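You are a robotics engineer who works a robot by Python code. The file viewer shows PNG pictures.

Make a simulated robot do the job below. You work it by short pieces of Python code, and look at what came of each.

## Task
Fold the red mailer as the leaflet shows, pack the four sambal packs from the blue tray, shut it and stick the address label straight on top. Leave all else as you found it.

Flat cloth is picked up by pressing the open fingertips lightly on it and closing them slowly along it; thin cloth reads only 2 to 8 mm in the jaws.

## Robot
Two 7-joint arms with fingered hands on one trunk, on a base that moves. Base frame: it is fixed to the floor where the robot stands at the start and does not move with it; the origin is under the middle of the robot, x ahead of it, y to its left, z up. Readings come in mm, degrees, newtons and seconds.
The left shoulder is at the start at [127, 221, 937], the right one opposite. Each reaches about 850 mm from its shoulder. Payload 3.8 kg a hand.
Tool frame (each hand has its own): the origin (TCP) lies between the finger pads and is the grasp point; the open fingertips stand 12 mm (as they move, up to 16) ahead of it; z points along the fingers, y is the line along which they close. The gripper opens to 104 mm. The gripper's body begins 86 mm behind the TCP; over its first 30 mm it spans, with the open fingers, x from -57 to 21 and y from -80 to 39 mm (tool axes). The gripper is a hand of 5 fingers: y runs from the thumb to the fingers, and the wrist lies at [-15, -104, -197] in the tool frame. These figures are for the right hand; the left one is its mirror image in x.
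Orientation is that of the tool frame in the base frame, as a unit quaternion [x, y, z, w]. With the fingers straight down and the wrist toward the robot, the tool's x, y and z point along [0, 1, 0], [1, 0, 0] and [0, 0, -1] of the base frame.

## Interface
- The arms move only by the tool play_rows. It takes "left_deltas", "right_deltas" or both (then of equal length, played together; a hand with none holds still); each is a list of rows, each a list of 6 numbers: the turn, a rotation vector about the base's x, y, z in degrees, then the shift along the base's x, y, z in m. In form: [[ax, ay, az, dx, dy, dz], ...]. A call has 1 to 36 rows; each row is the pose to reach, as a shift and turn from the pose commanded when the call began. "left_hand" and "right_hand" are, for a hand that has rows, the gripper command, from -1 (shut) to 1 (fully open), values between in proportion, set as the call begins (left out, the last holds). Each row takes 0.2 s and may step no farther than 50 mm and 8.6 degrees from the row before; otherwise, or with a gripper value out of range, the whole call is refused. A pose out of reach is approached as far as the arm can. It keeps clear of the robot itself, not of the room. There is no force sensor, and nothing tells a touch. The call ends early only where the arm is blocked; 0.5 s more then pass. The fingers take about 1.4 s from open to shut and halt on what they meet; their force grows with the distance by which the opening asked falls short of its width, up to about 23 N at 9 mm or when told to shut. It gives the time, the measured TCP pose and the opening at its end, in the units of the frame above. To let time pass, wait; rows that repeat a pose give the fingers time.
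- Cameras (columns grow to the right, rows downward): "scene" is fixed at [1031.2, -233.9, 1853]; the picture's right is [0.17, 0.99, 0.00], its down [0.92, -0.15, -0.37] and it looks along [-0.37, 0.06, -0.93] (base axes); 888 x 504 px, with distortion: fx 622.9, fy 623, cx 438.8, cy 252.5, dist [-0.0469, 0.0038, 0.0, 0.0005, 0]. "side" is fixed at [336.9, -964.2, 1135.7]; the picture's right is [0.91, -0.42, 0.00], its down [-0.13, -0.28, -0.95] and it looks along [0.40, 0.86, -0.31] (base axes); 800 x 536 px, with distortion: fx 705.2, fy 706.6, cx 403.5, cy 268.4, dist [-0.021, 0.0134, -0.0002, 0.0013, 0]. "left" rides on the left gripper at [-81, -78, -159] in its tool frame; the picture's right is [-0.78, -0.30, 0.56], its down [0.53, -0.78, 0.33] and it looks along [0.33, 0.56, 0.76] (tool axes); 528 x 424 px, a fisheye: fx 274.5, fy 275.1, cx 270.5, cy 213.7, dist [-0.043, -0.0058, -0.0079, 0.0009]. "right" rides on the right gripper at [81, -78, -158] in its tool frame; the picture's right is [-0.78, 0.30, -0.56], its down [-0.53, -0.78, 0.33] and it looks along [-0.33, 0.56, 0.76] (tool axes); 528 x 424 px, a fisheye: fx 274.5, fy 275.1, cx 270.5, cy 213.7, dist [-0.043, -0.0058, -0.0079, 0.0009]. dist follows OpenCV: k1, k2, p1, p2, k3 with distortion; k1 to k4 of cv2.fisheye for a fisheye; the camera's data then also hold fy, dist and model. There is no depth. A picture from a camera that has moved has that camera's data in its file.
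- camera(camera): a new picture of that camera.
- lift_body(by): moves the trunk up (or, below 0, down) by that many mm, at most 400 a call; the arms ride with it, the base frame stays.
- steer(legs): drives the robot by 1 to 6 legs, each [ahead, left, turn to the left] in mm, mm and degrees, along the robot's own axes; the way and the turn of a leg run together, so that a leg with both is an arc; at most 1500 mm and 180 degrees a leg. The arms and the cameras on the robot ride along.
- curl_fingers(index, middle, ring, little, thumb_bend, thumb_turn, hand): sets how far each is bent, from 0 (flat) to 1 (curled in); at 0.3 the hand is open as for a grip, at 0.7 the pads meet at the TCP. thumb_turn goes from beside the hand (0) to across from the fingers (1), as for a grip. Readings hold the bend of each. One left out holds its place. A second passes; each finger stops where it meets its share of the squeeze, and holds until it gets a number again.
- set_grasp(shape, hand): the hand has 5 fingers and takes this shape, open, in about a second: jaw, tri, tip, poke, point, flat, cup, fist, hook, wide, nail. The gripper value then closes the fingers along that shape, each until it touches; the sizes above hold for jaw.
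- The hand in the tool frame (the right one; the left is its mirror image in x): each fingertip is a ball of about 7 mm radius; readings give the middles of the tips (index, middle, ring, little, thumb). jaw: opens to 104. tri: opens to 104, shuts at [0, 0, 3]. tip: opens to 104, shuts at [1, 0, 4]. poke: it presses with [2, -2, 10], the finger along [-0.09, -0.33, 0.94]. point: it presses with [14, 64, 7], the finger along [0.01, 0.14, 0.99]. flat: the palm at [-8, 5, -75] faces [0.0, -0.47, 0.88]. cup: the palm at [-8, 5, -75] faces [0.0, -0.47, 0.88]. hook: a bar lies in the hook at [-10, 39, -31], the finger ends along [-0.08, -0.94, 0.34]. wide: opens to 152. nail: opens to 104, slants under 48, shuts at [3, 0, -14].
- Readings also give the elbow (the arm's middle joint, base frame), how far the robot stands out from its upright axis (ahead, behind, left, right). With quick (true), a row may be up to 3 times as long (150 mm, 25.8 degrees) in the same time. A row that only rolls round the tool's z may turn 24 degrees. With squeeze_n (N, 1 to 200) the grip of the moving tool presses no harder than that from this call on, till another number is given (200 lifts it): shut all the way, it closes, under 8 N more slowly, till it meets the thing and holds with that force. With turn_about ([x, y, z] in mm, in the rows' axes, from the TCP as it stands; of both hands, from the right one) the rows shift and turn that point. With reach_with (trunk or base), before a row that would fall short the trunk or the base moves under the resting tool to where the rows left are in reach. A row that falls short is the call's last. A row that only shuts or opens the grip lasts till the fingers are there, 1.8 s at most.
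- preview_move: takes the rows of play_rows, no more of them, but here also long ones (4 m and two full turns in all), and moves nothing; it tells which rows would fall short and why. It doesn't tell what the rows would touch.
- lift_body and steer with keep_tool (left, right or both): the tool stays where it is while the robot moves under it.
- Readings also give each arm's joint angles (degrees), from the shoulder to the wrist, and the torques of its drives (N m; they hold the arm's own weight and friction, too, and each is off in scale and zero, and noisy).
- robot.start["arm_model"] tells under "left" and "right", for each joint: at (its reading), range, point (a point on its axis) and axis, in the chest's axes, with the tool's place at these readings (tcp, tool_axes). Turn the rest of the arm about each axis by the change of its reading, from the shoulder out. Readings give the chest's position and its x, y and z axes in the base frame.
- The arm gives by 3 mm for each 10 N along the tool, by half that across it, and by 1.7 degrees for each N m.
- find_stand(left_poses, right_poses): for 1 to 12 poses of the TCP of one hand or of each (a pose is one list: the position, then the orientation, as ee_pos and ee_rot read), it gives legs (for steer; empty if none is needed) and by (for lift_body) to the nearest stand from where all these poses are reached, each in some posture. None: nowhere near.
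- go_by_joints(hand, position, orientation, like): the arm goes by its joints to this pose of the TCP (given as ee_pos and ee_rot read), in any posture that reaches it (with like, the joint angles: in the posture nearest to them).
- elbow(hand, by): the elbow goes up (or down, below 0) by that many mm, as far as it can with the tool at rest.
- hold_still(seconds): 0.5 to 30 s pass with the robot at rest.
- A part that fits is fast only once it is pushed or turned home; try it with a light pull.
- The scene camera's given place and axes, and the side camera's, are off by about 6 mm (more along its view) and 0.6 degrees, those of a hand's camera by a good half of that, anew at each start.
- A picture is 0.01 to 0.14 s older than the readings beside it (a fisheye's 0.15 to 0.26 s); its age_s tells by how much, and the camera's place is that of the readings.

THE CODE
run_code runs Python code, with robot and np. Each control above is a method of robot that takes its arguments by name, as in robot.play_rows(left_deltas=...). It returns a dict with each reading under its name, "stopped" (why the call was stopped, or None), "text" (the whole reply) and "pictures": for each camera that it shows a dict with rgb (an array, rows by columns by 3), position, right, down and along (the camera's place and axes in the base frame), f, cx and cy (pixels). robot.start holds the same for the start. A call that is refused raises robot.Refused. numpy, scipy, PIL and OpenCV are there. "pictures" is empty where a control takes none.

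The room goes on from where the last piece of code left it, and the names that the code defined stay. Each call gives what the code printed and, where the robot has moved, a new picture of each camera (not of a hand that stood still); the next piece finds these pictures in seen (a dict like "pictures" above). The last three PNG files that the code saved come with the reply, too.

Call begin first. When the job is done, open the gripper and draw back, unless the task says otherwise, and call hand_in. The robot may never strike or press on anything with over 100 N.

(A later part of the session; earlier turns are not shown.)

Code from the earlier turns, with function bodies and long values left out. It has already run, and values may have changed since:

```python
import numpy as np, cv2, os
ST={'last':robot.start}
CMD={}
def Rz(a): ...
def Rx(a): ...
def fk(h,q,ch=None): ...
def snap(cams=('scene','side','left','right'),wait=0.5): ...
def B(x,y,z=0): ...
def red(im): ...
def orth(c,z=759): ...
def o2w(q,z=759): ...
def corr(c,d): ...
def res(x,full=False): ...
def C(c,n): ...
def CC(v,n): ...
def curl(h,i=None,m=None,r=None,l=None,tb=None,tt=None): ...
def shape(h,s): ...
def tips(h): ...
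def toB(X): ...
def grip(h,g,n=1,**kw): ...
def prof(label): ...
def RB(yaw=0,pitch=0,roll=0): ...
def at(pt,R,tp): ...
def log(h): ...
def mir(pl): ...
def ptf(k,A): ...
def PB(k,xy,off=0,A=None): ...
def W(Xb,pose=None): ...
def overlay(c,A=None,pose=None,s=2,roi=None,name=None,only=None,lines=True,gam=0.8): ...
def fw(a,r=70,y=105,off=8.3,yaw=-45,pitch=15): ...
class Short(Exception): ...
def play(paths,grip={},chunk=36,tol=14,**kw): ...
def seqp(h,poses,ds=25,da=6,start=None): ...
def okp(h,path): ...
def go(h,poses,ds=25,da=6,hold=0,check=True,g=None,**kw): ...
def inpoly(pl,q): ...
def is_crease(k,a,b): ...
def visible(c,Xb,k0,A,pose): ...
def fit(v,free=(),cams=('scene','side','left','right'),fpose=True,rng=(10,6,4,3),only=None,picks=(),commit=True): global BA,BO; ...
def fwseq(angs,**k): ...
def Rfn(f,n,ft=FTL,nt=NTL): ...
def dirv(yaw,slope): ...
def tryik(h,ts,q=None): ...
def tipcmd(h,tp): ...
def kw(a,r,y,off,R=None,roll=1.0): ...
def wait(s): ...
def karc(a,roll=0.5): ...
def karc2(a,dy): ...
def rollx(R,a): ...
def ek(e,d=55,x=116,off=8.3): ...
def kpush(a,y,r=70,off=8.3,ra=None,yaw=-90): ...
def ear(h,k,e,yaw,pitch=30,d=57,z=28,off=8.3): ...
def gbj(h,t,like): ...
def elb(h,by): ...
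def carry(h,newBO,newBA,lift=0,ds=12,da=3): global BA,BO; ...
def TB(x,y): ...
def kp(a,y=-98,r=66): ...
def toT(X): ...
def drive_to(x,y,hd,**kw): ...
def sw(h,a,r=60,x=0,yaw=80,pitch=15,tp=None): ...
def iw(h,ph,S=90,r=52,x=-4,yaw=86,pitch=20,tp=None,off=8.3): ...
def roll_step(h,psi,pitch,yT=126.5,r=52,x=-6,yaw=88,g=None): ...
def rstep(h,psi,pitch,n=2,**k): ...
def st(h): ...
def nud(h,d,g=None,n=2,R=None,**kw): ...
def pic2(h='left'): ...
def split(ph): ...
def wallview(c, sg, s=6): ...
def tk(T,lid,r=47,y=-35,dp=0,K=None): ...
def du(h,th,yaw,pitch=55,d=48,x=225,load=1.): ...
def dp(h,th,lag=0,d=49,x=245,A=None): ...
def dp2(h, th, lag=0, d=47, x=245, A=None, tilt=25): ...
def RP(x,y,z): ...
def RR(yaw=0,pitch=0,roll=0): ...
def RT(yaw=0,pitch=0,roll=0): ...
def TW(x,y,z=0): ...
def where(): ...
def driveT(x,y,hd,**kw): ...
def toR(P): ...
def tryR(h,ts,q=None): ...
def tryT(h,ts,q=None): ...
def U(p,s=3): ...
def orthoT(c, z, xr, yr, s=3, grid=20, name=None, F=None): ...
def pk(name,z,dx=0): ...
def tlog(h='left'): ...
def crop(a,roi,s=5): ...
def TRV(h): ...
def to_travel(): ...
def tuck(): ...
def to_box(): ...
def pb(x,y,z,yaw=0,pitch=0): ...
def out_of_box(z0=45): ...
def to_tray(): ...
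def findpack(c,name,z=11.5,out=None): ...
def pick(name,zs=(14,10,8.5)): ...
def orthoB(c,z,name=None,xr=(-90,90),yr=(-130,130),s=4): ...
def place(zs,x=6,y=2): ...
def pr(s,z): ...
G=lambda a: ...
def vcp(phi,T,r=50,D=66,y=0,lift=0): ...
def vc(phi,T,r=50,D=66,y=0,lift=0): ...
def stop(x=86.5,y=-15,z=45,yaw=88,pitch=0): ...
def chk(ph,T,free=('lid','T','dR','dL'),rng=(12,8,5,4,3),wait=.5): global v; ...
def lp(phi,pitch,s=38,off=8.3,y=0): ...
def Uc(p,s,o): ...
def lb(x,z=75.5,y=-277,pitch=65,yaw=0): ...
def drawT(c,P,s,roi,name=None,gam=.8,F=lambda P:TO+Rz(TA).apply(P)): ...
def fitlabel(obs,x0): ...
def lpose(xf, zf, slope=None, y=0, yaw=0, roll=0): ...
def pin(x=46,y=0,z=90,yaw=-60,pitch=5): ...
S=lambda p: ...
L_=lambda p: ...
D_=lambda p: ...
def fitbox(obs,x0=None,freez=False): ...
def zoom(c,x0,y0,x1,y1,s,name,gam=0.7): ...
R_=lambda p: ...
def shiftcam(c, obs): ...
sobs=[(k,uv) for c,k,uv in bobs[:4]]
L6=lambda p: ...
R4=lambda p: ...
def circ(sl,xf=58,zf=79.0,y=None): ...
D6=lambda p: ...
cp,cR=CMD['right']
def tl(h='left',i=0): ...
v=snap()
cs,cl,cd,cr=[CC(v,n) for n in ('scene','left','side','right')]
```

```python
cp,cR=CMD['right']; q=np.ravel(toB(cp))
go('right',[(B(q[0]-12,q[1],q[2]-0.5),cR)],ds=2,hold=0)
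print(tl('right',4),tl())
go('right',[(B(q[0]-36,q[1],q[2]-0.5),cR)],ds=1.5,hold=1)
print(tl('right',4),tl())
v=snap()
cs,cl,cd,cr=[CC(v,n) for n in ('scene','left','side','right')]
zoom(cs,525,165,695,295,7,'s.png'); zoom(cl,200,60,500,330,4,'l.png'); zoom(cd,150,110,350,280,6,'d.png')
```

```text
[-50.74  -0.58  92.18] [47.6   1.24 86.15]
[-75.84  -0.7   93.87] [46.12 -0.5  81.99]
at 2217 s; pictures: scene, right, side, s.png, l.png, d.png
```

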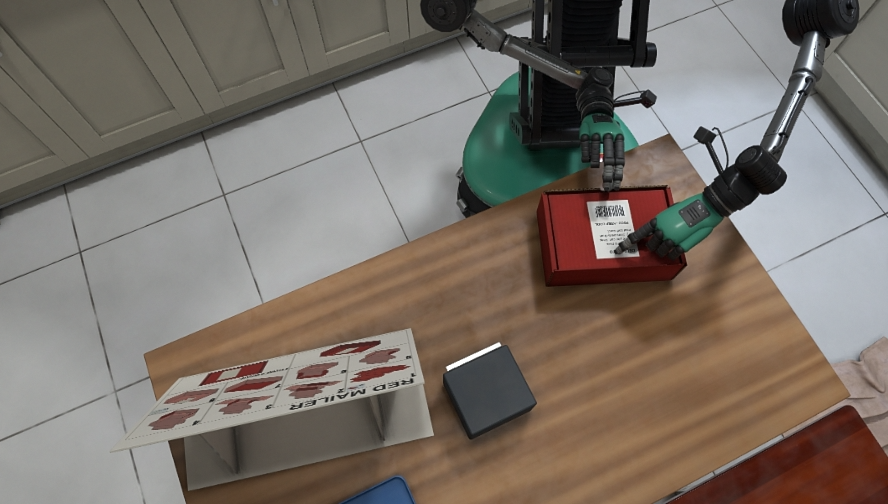

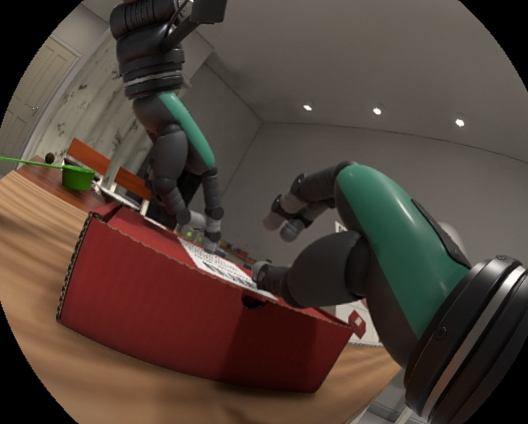

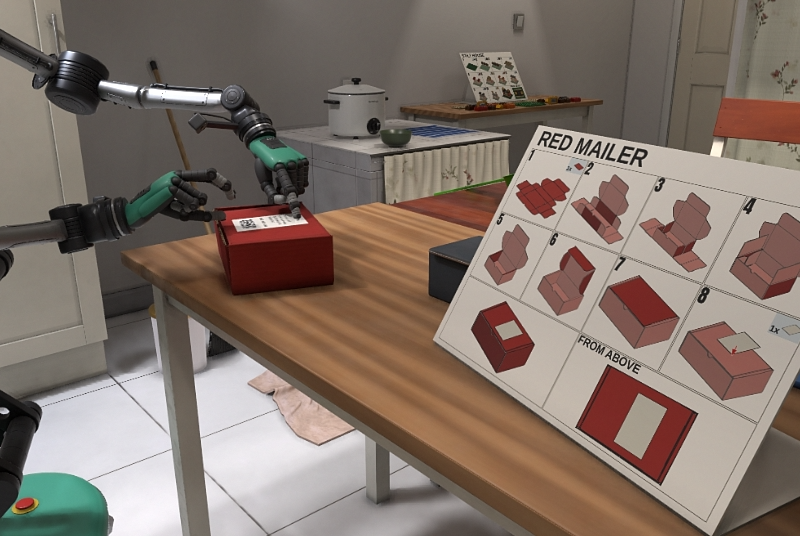

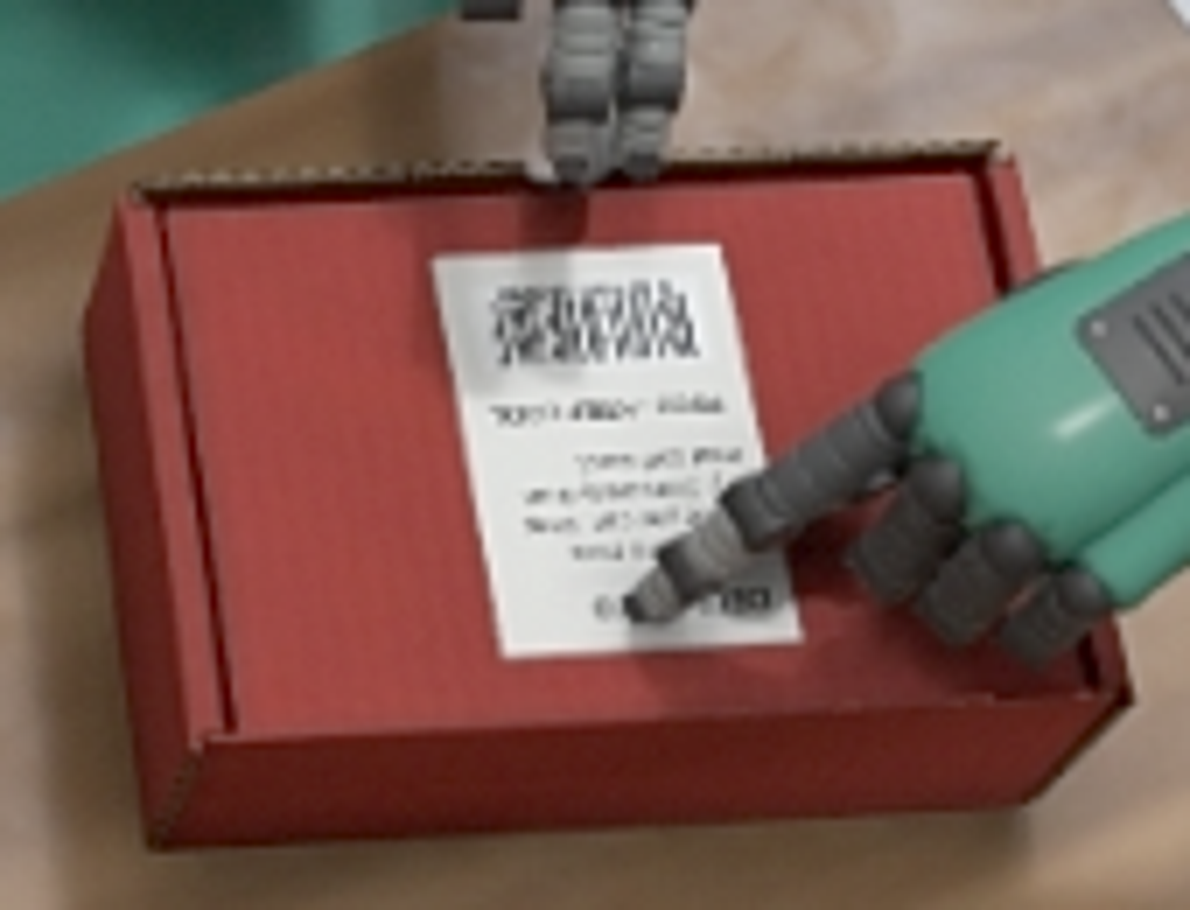

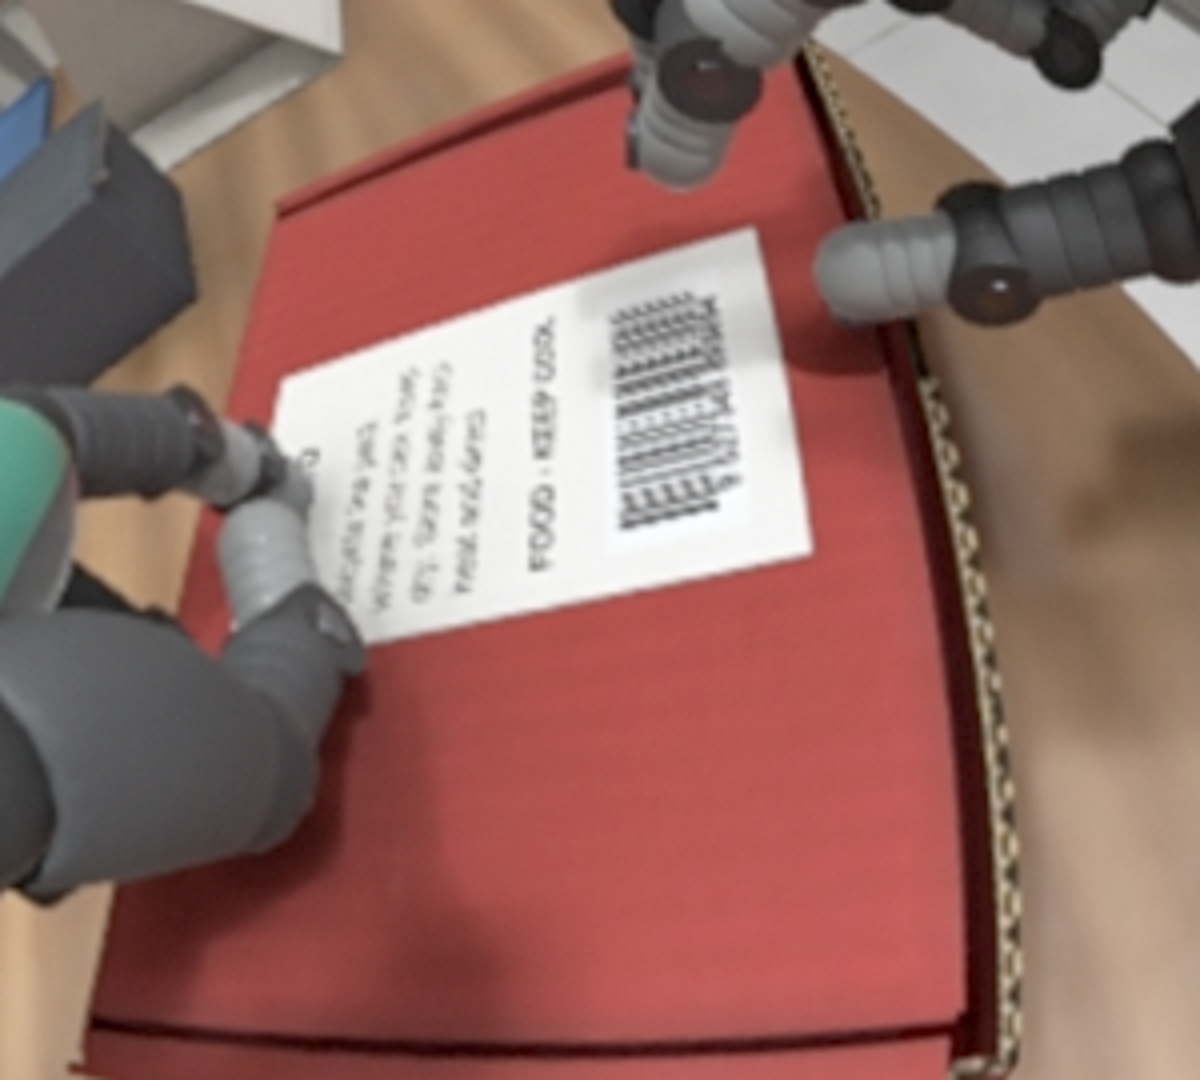

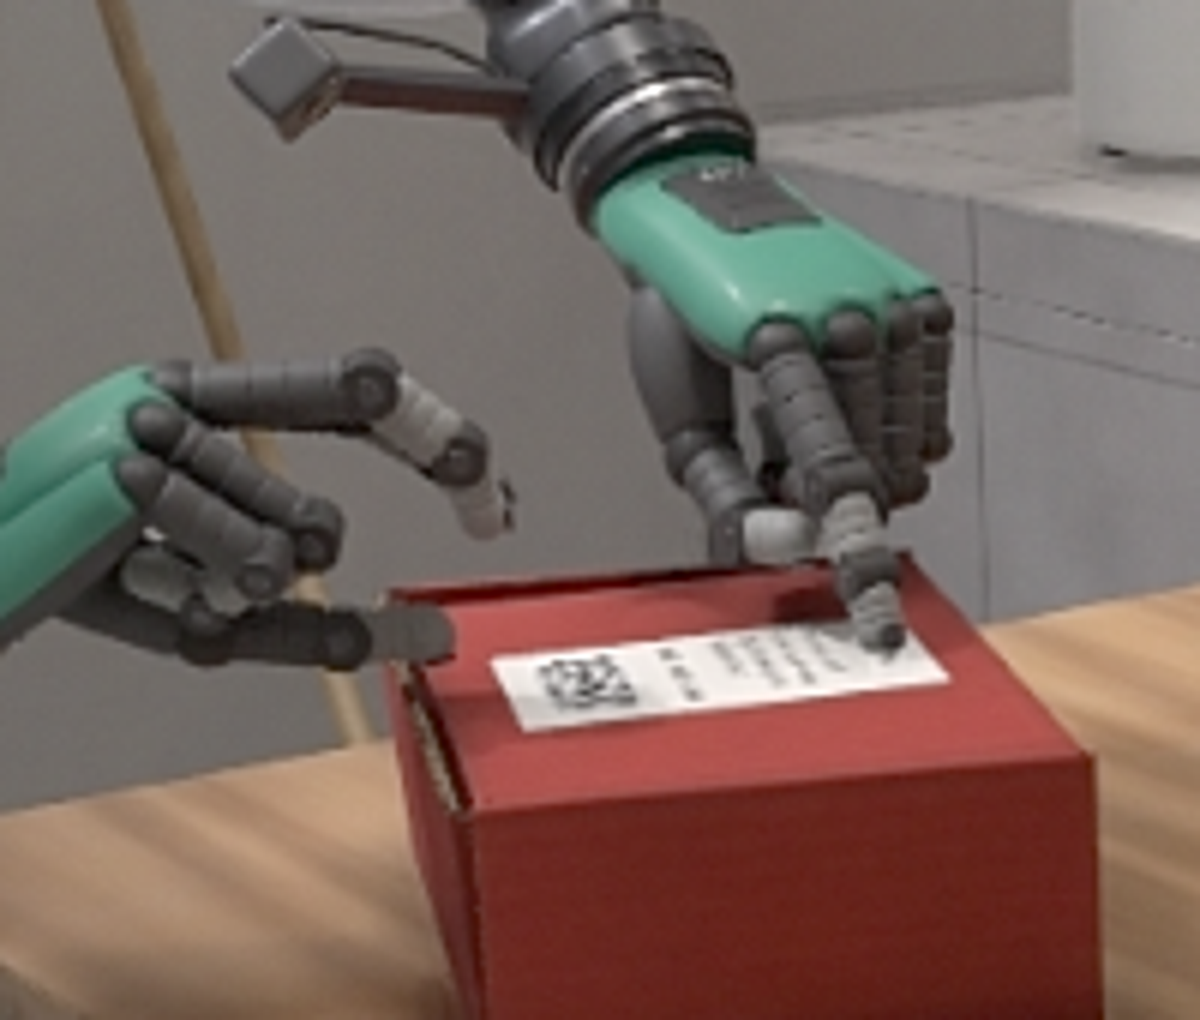

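```python
cp,cR=CMD['right']; q=np.ravel(toB(cp))
go('right',[(B(q[0]-25,q[1],q[2]+10),cR),(B(q[0]-50,q[1]-40,q[2]+60),cR)],ds=12,hold=1)
go('left',[pin(47,1,78.5,-65,10)],ds=3,hold=5); print(tl())
go('left',[pin(47,1,100,-65,10)],ds=6); go('left',[pin(50,130,150,-65,10)],ds=20,hold=1)
v=snap()
cs,cl,cd,cr=[CC(v,n) for n in ('scene','left','side','right')]
cs2=shiftcam(cs,sobs)
orthoB(cs2,78,'o.png')
zoom(cs,525,165,695,295,7,'s.png')
```

```text
[48.14  0.36 82.3 ]
cam [-2.81  1.34  0.1 ] [-0.3 -0.7  0.2 -0.2  0.7 -0.  -0.6  0.8]
at 2224 s; pictures: scene, right, left, side, o.png, s.png
```

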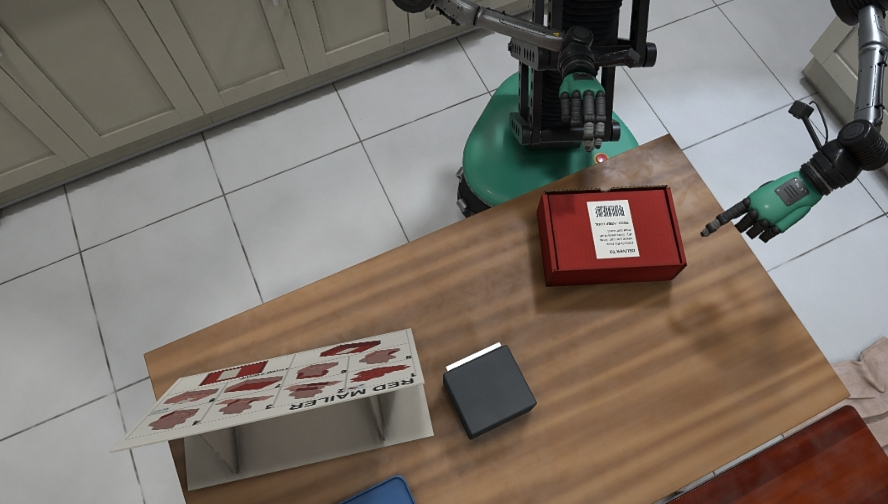

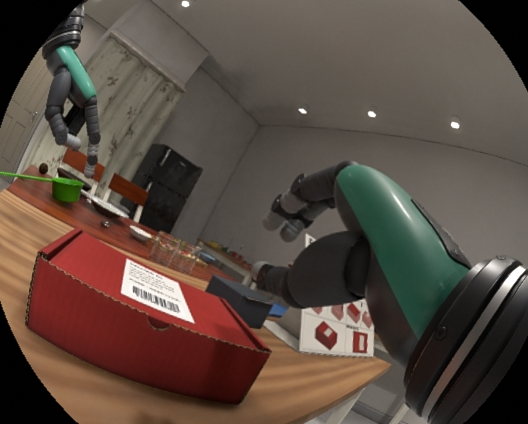

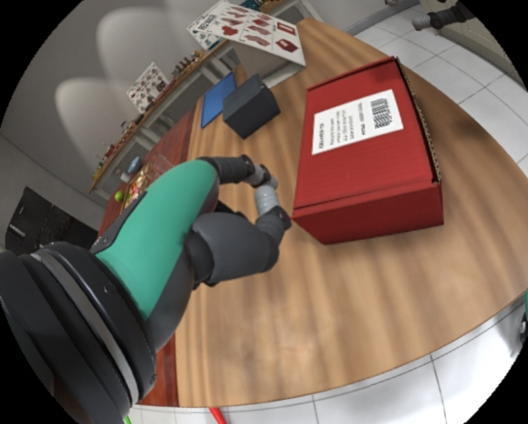

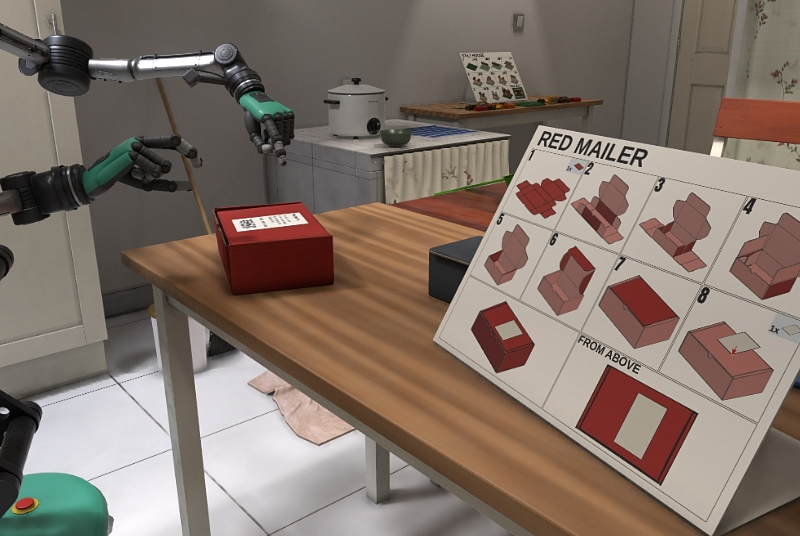

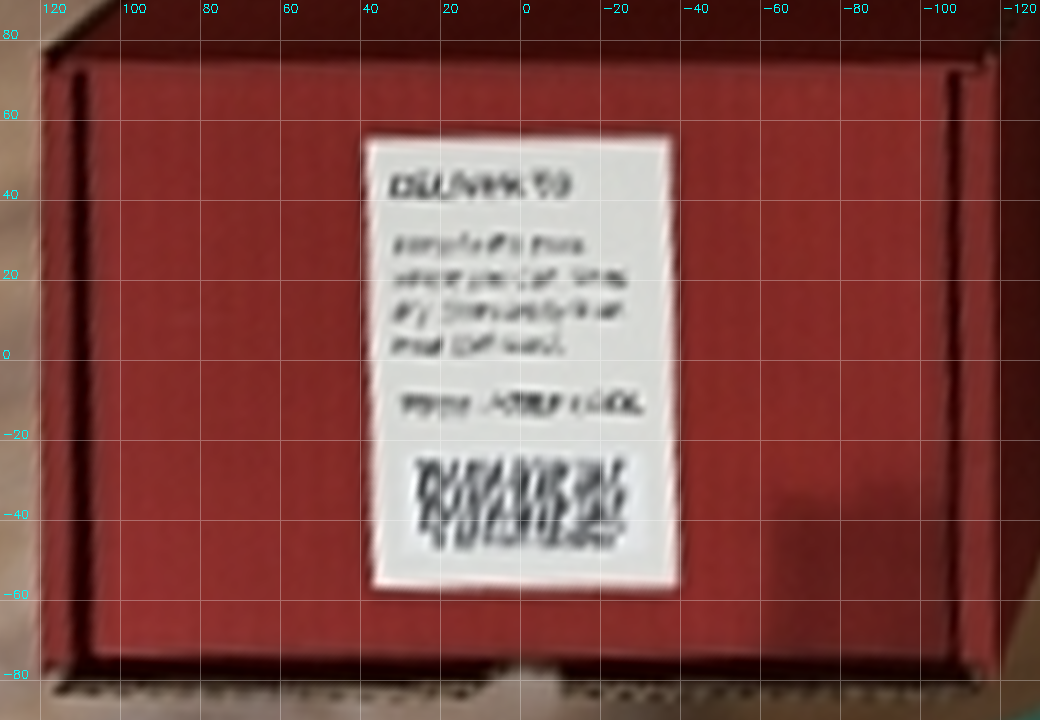

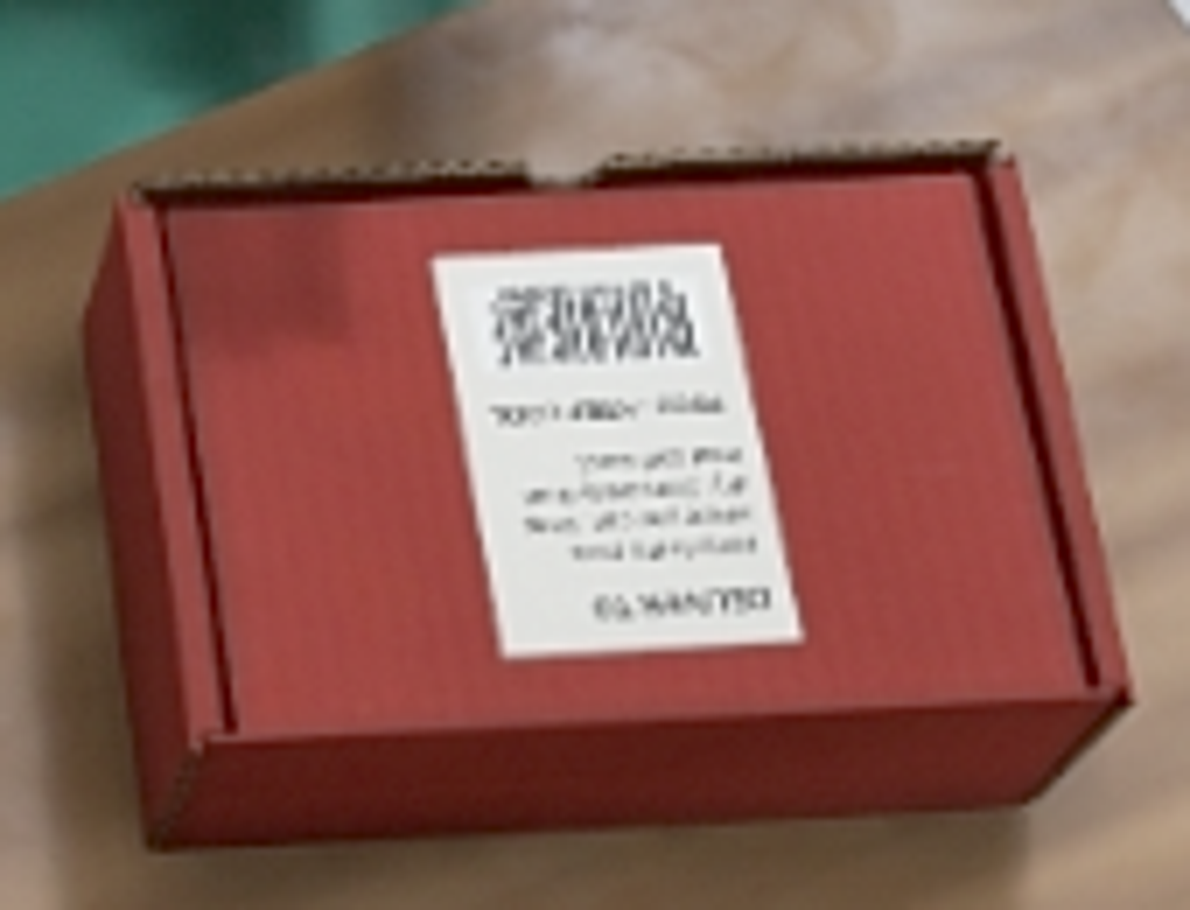

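```python
go('left',[pin(0,0,110,-65,10),pin(0,0,88,-65,10)],ds=18,hold=1)
for z in (83,80,77,74):
    go('left',[pin(0,0,z,-65,10)],ds=3,hold=2)
    print(z,tl(),ST['last']['left_bend'][0],ST['last']['left_joint torques'])
v=snap(wait=1.0)
cs,cl,cd,cr=[CC(v,n) for n in ('scene','left','side','right')]
zoom(cl,200,60,500,330,4,'l.png'); zoom(cd,150,110,350,300,6,'d.png')
```

```text
83 [ 1.19 -2.06 82.86] 0.3 [10.27, 0.31, 10.09, 5.78, 0.26, 0.8, -0.04]
80 [ 0.48 -2.58 81.74] 0.29 [9.1, 0.67, 8.64, 5.37, 0.18, 0.6, -0.04]
77 [ 0.46 -1.22 79.93] 0.28 [8.18, 0.69, 7.2, 4.38, 0.07, 0.33, -0.11]
74 [-0.5  -2.36 80.89] 0.28 [7.16, 0.36, 6.12, 3.61, -0.05, -0.08, -0.14]
at 2231 s; pictures: scene, left, side, l.png, d.png
```

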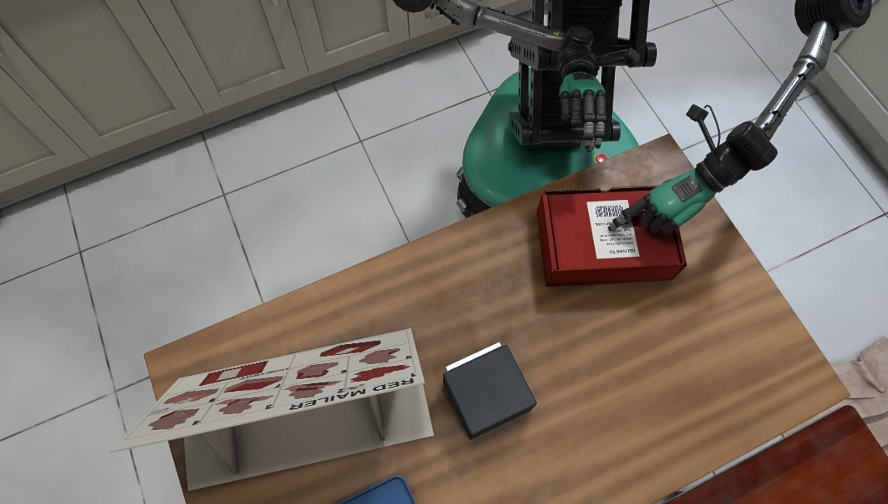

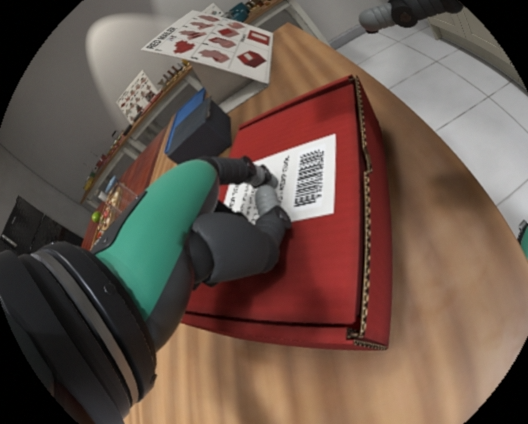

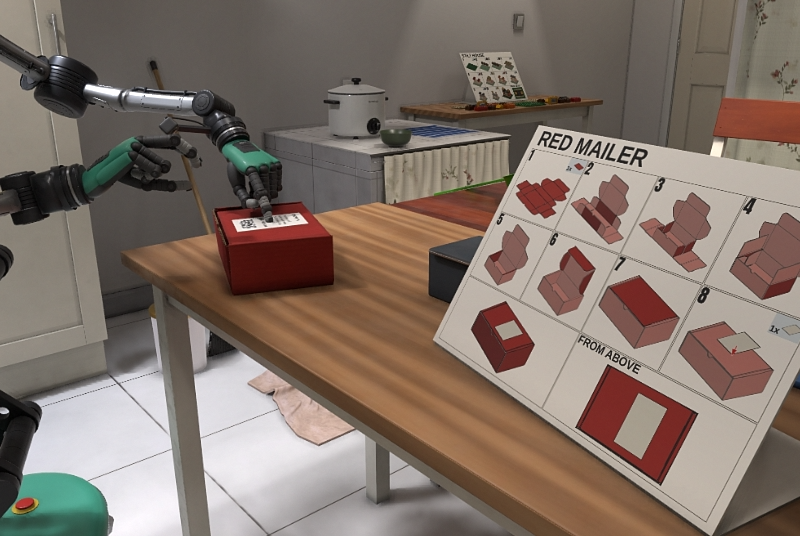

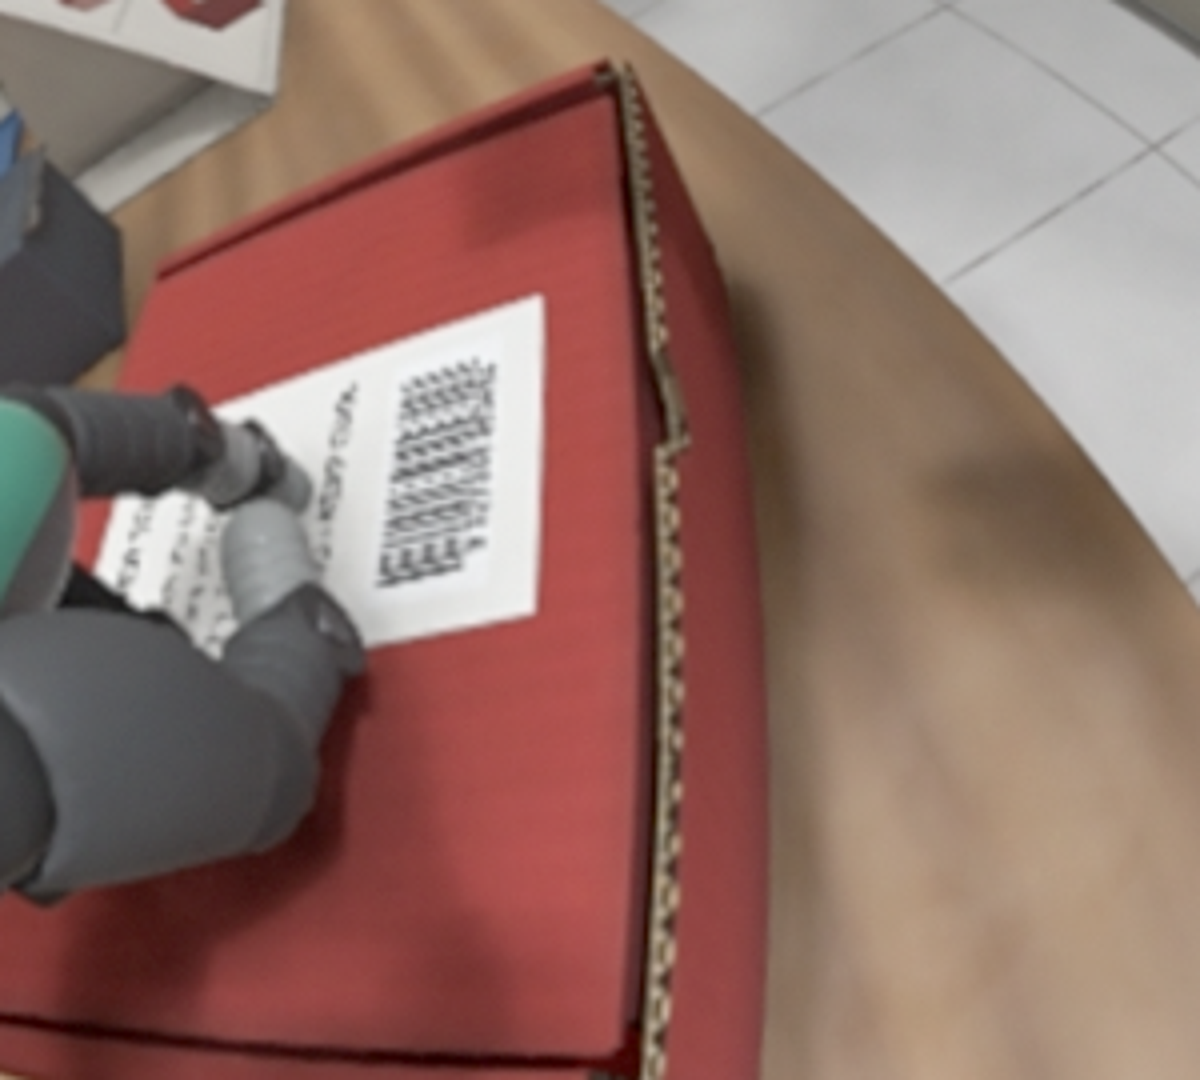

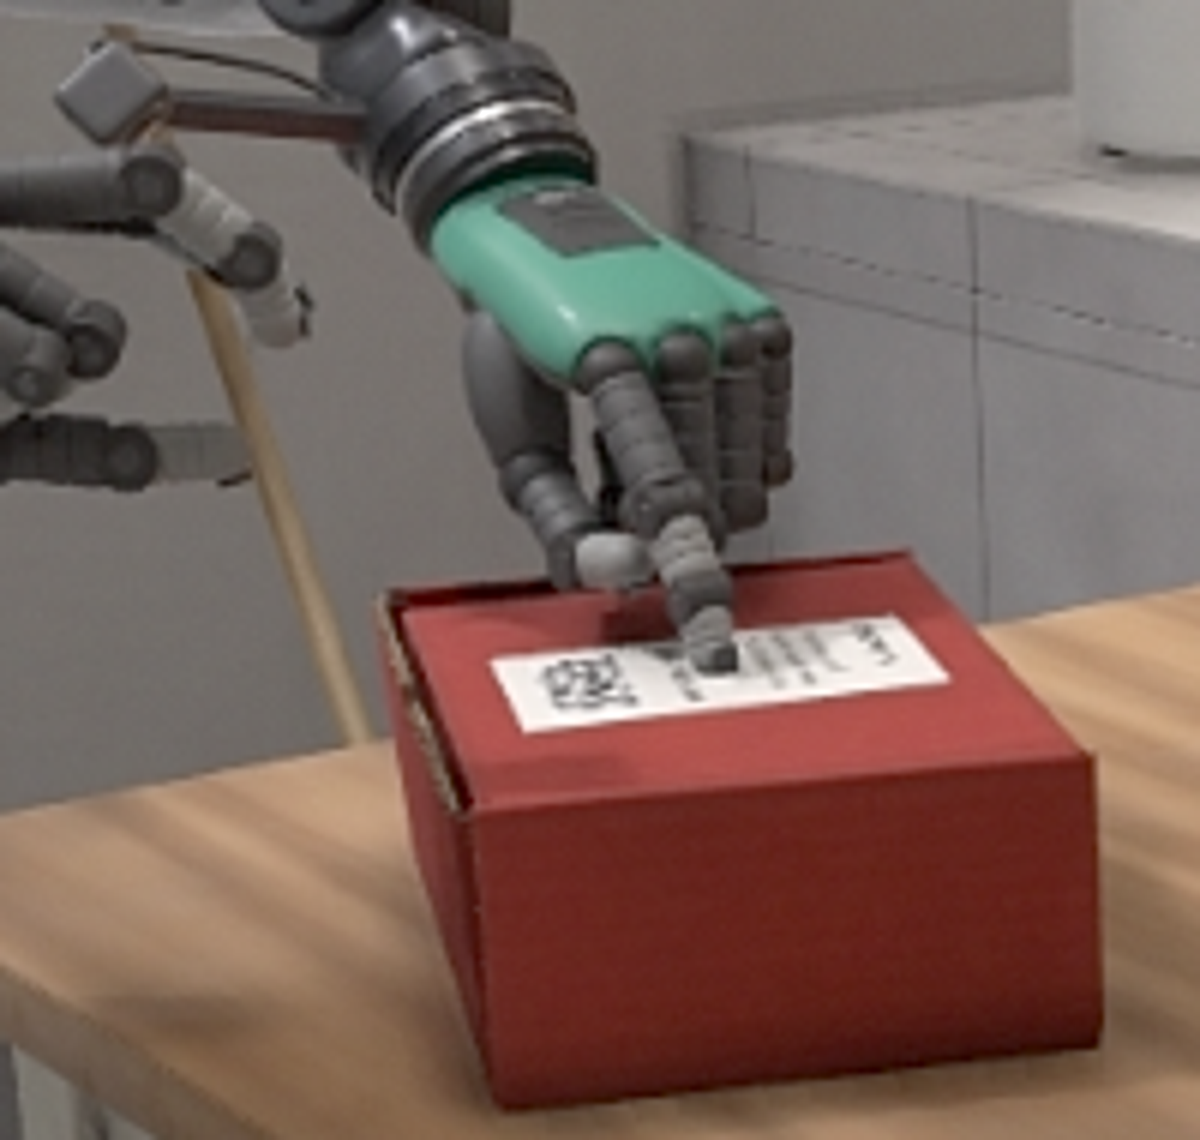

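```python
go('left',[pin(0,0,92,-65,10)],ds=6)
pts=[(0,27),(23,27),(46,27),(46,0),(46,-26),(23,-26),(0,-26),(-23,-26),(-46,-26),(-46,0),(-46,27),(-23,27),(-23,0),(23,0)]
for x,y in pts:
    zc=81.3+x*0.025
    go('left',[pin(x,y+1,92,-65,10),pin(x,y+1,zc+2,-65,10)],ds=14,hold=0)
    go('left',[pin(x,y+1,zc-7,-65,10)],ds=3,hold=4)
    print((x,y),tl())
    go('left',[pin(x,y+1,92,-65,10)],ds=8)
go('left',[pin(23,0,115,-65,10),pin(40,130,160,-65,10)],ds=20,hold=1)
v=snap()
cs,cl,cd,cr=[CC(v,n) for n in ('scene','left','side','right')]
cs2=shiftcam(cs,sobs)
orthoB(cs2,78,'o.png')
zoom(cs,525,165,695,295,7,'s.png'); zoom(cd,190,170,350,305,7,'d.png')
```

```text
(0, 27) [-0.24 24.81 82.69]
(23, 27) [23.25 25.31 81.72]
(46, 27) [46.17 26.76 80.56]
(46, 0) [45.84 -0.07 82.58]
(46, -26) [ 45.33 -26.22  81.49]
(23, -26) [ 22.37 -26.01  82.31]
(0, -26) [ -0.31 -27.08  81.96]
(-23, -26) [-21.4  -27.92  81.11]
(-46, -26) [-44.92 -26.65  81.35]
(-46, 0) [-45.32  -1.41  78.93]
(-46, 27) [-45.28  26.47  78.68]
(-23, 27) [-22.56  25.23  80.86]
(-23, 0) [-23.24  -0.57  80.9 ]
(23, 0) [22.68 -0.86 79.81]
cam [-2.81  1.34  0.1 ] [-0.3 -0.7  0.2 -0.2  0.7 -0.  -0.6  0.8]
at 2288 s; pictures: scene, left, side, o.png, s.png, d.png
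```

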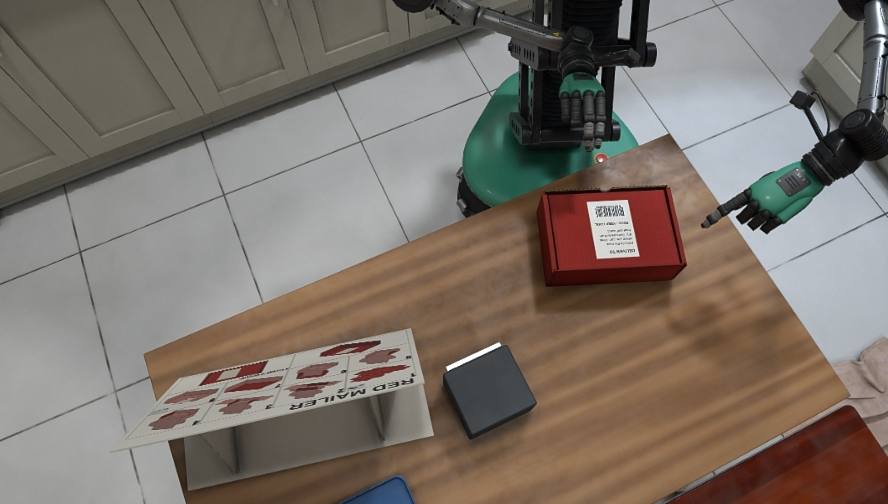

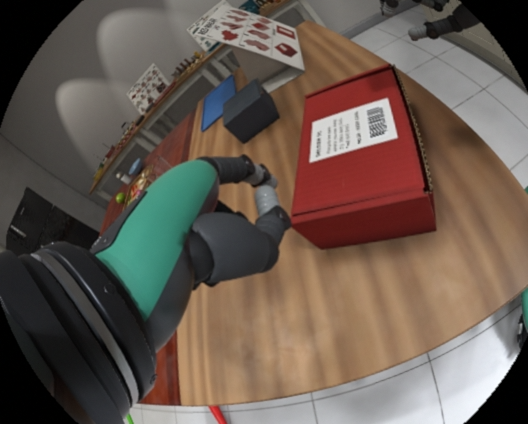

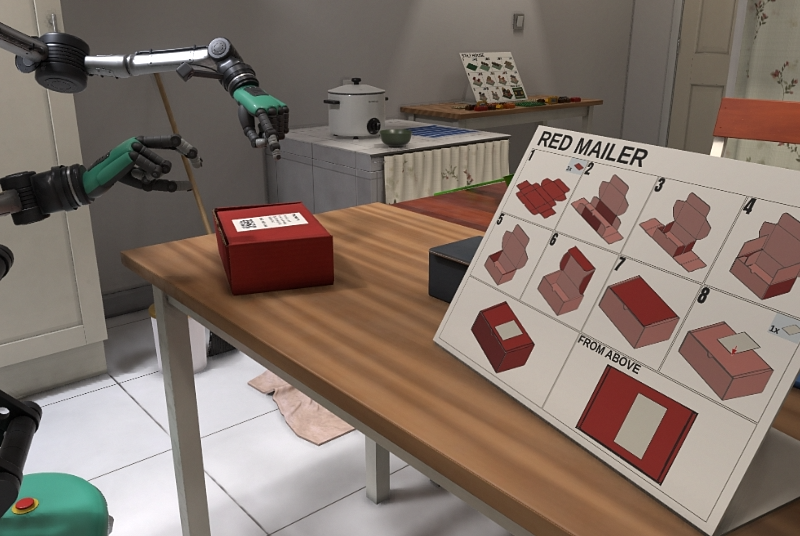

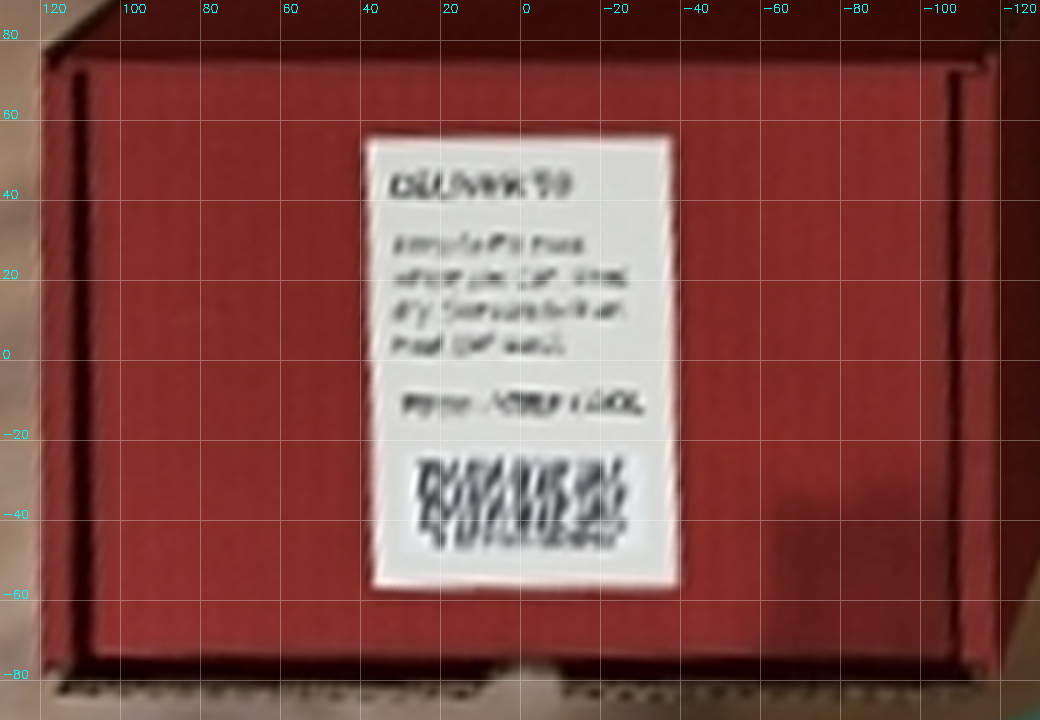

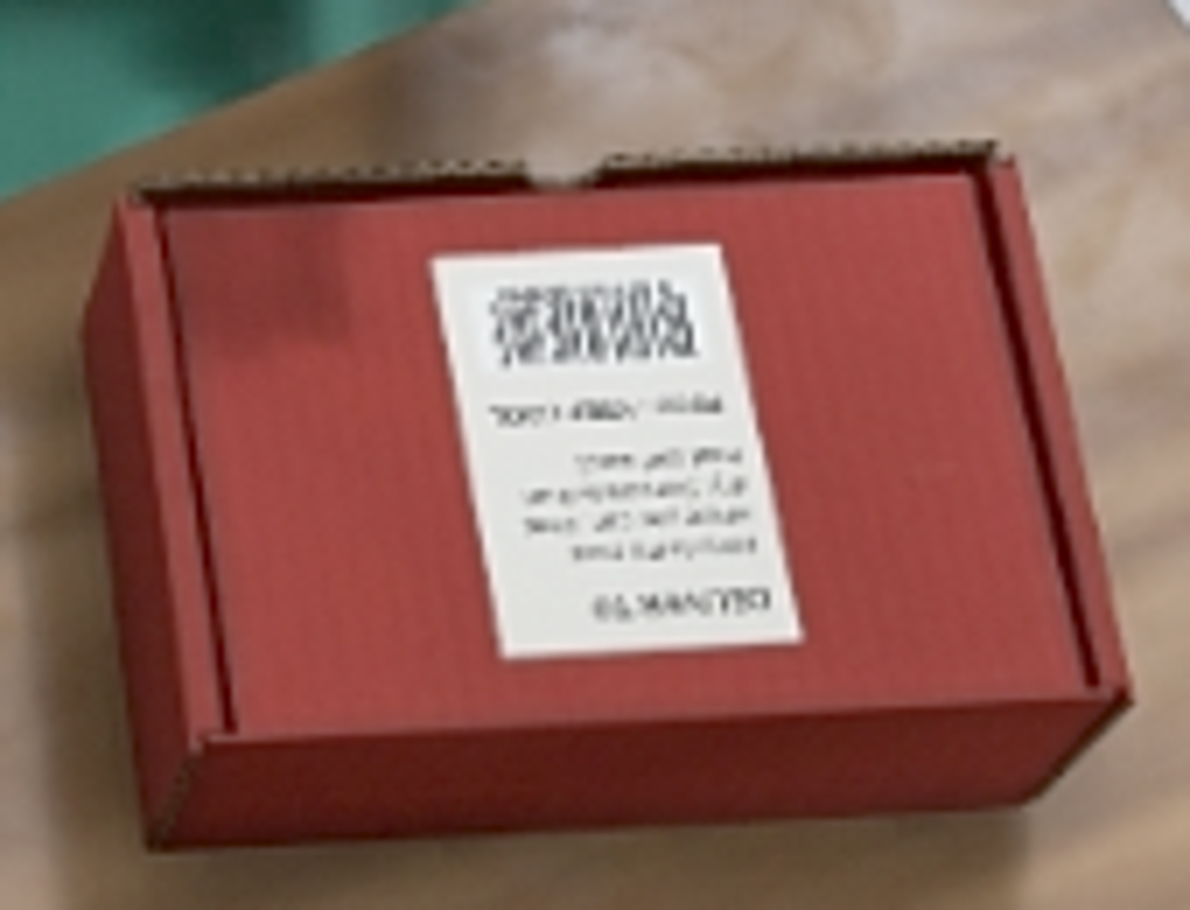

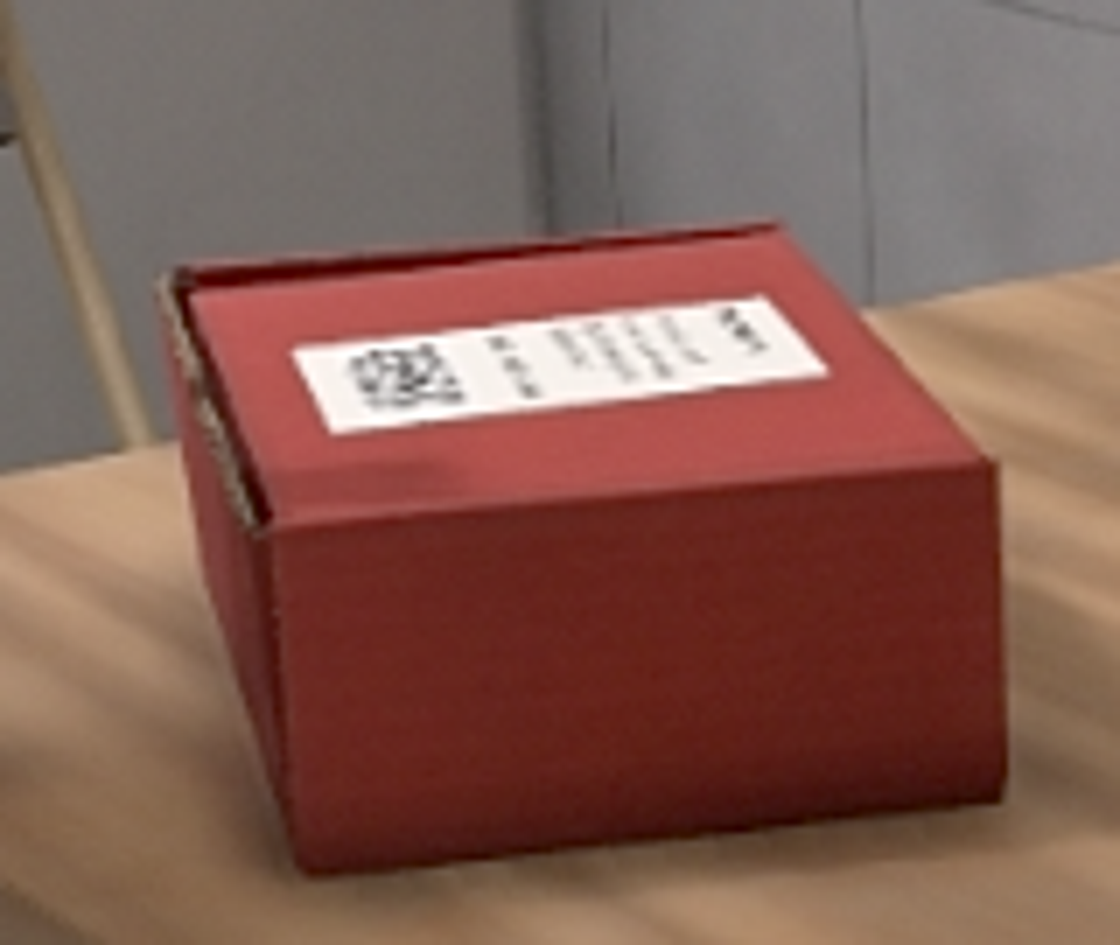

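```python
v0=v
go('left',[pin(0,4,115,-65,10),pin(0,4,88,-65,10)],ds=18,hold=1)
go('left',[pin(0,4,79.5,-65,10)],ds=3,hold=2); print(tl(),ST['last']['left_joint torques'])
go('left',[pin(0,-3,79.5,-65,10)],ds=1.2,hold=2); print(tl(),ST['last']['left_joint torques'])
go('left',[pin(0,-3,95,-65,10)],ds=4)
go('left',[pin(10,20,120,-65,10),pin(40,130,160,-65,10)],ds=20,hold=1)
v=snap()
cs,cl,cd,cr=[CC(v,n) for n in ('scene','left','side','right')]
cs2=shiftcam(cs,sobs)
orthoB(cs2,78,'o.png')
zoom(cs,525,165,695,295,7,'s.png')
def cen(c):
    a=c['rgb'][190:270,575:650].astype(float); m=np.clip((a[...,1]-60)/60,0,1); m=cv2.morphologyEx(m,cv2.MORPH_CLOSE,np.ones((9,9)))
    m[:6]=0
    yy,xx=np.mgrid[:80,:75]; return (m*xx).sum()/m.sum(),(m*yy).sum()/m.sum()
print(cen(v0['scene']),cen(v['scene']))
```

```text
[ 0.05  2.   81.98] [8.95, 0.14, 9.18, 5.08, 0.15, 0.81, -0.08]
[-1.4  -2.25 81.57] [8.87, -0.22, 8.21, 4.9, 0.19, 0.49, -0.08]
cam [-2.81  1.34  0.1 ] [-0.3 -0.7  0.2 -0.2  0.7 -0.  -0.6  0.8]
(np.float64(37.18240582509845), np.float64(38.98662604948362)) (np.float64(37.17577112143474), np.float64(38.98182935393259))
at 2298 s; pictures: scene, left, side, o.png, s.png
```

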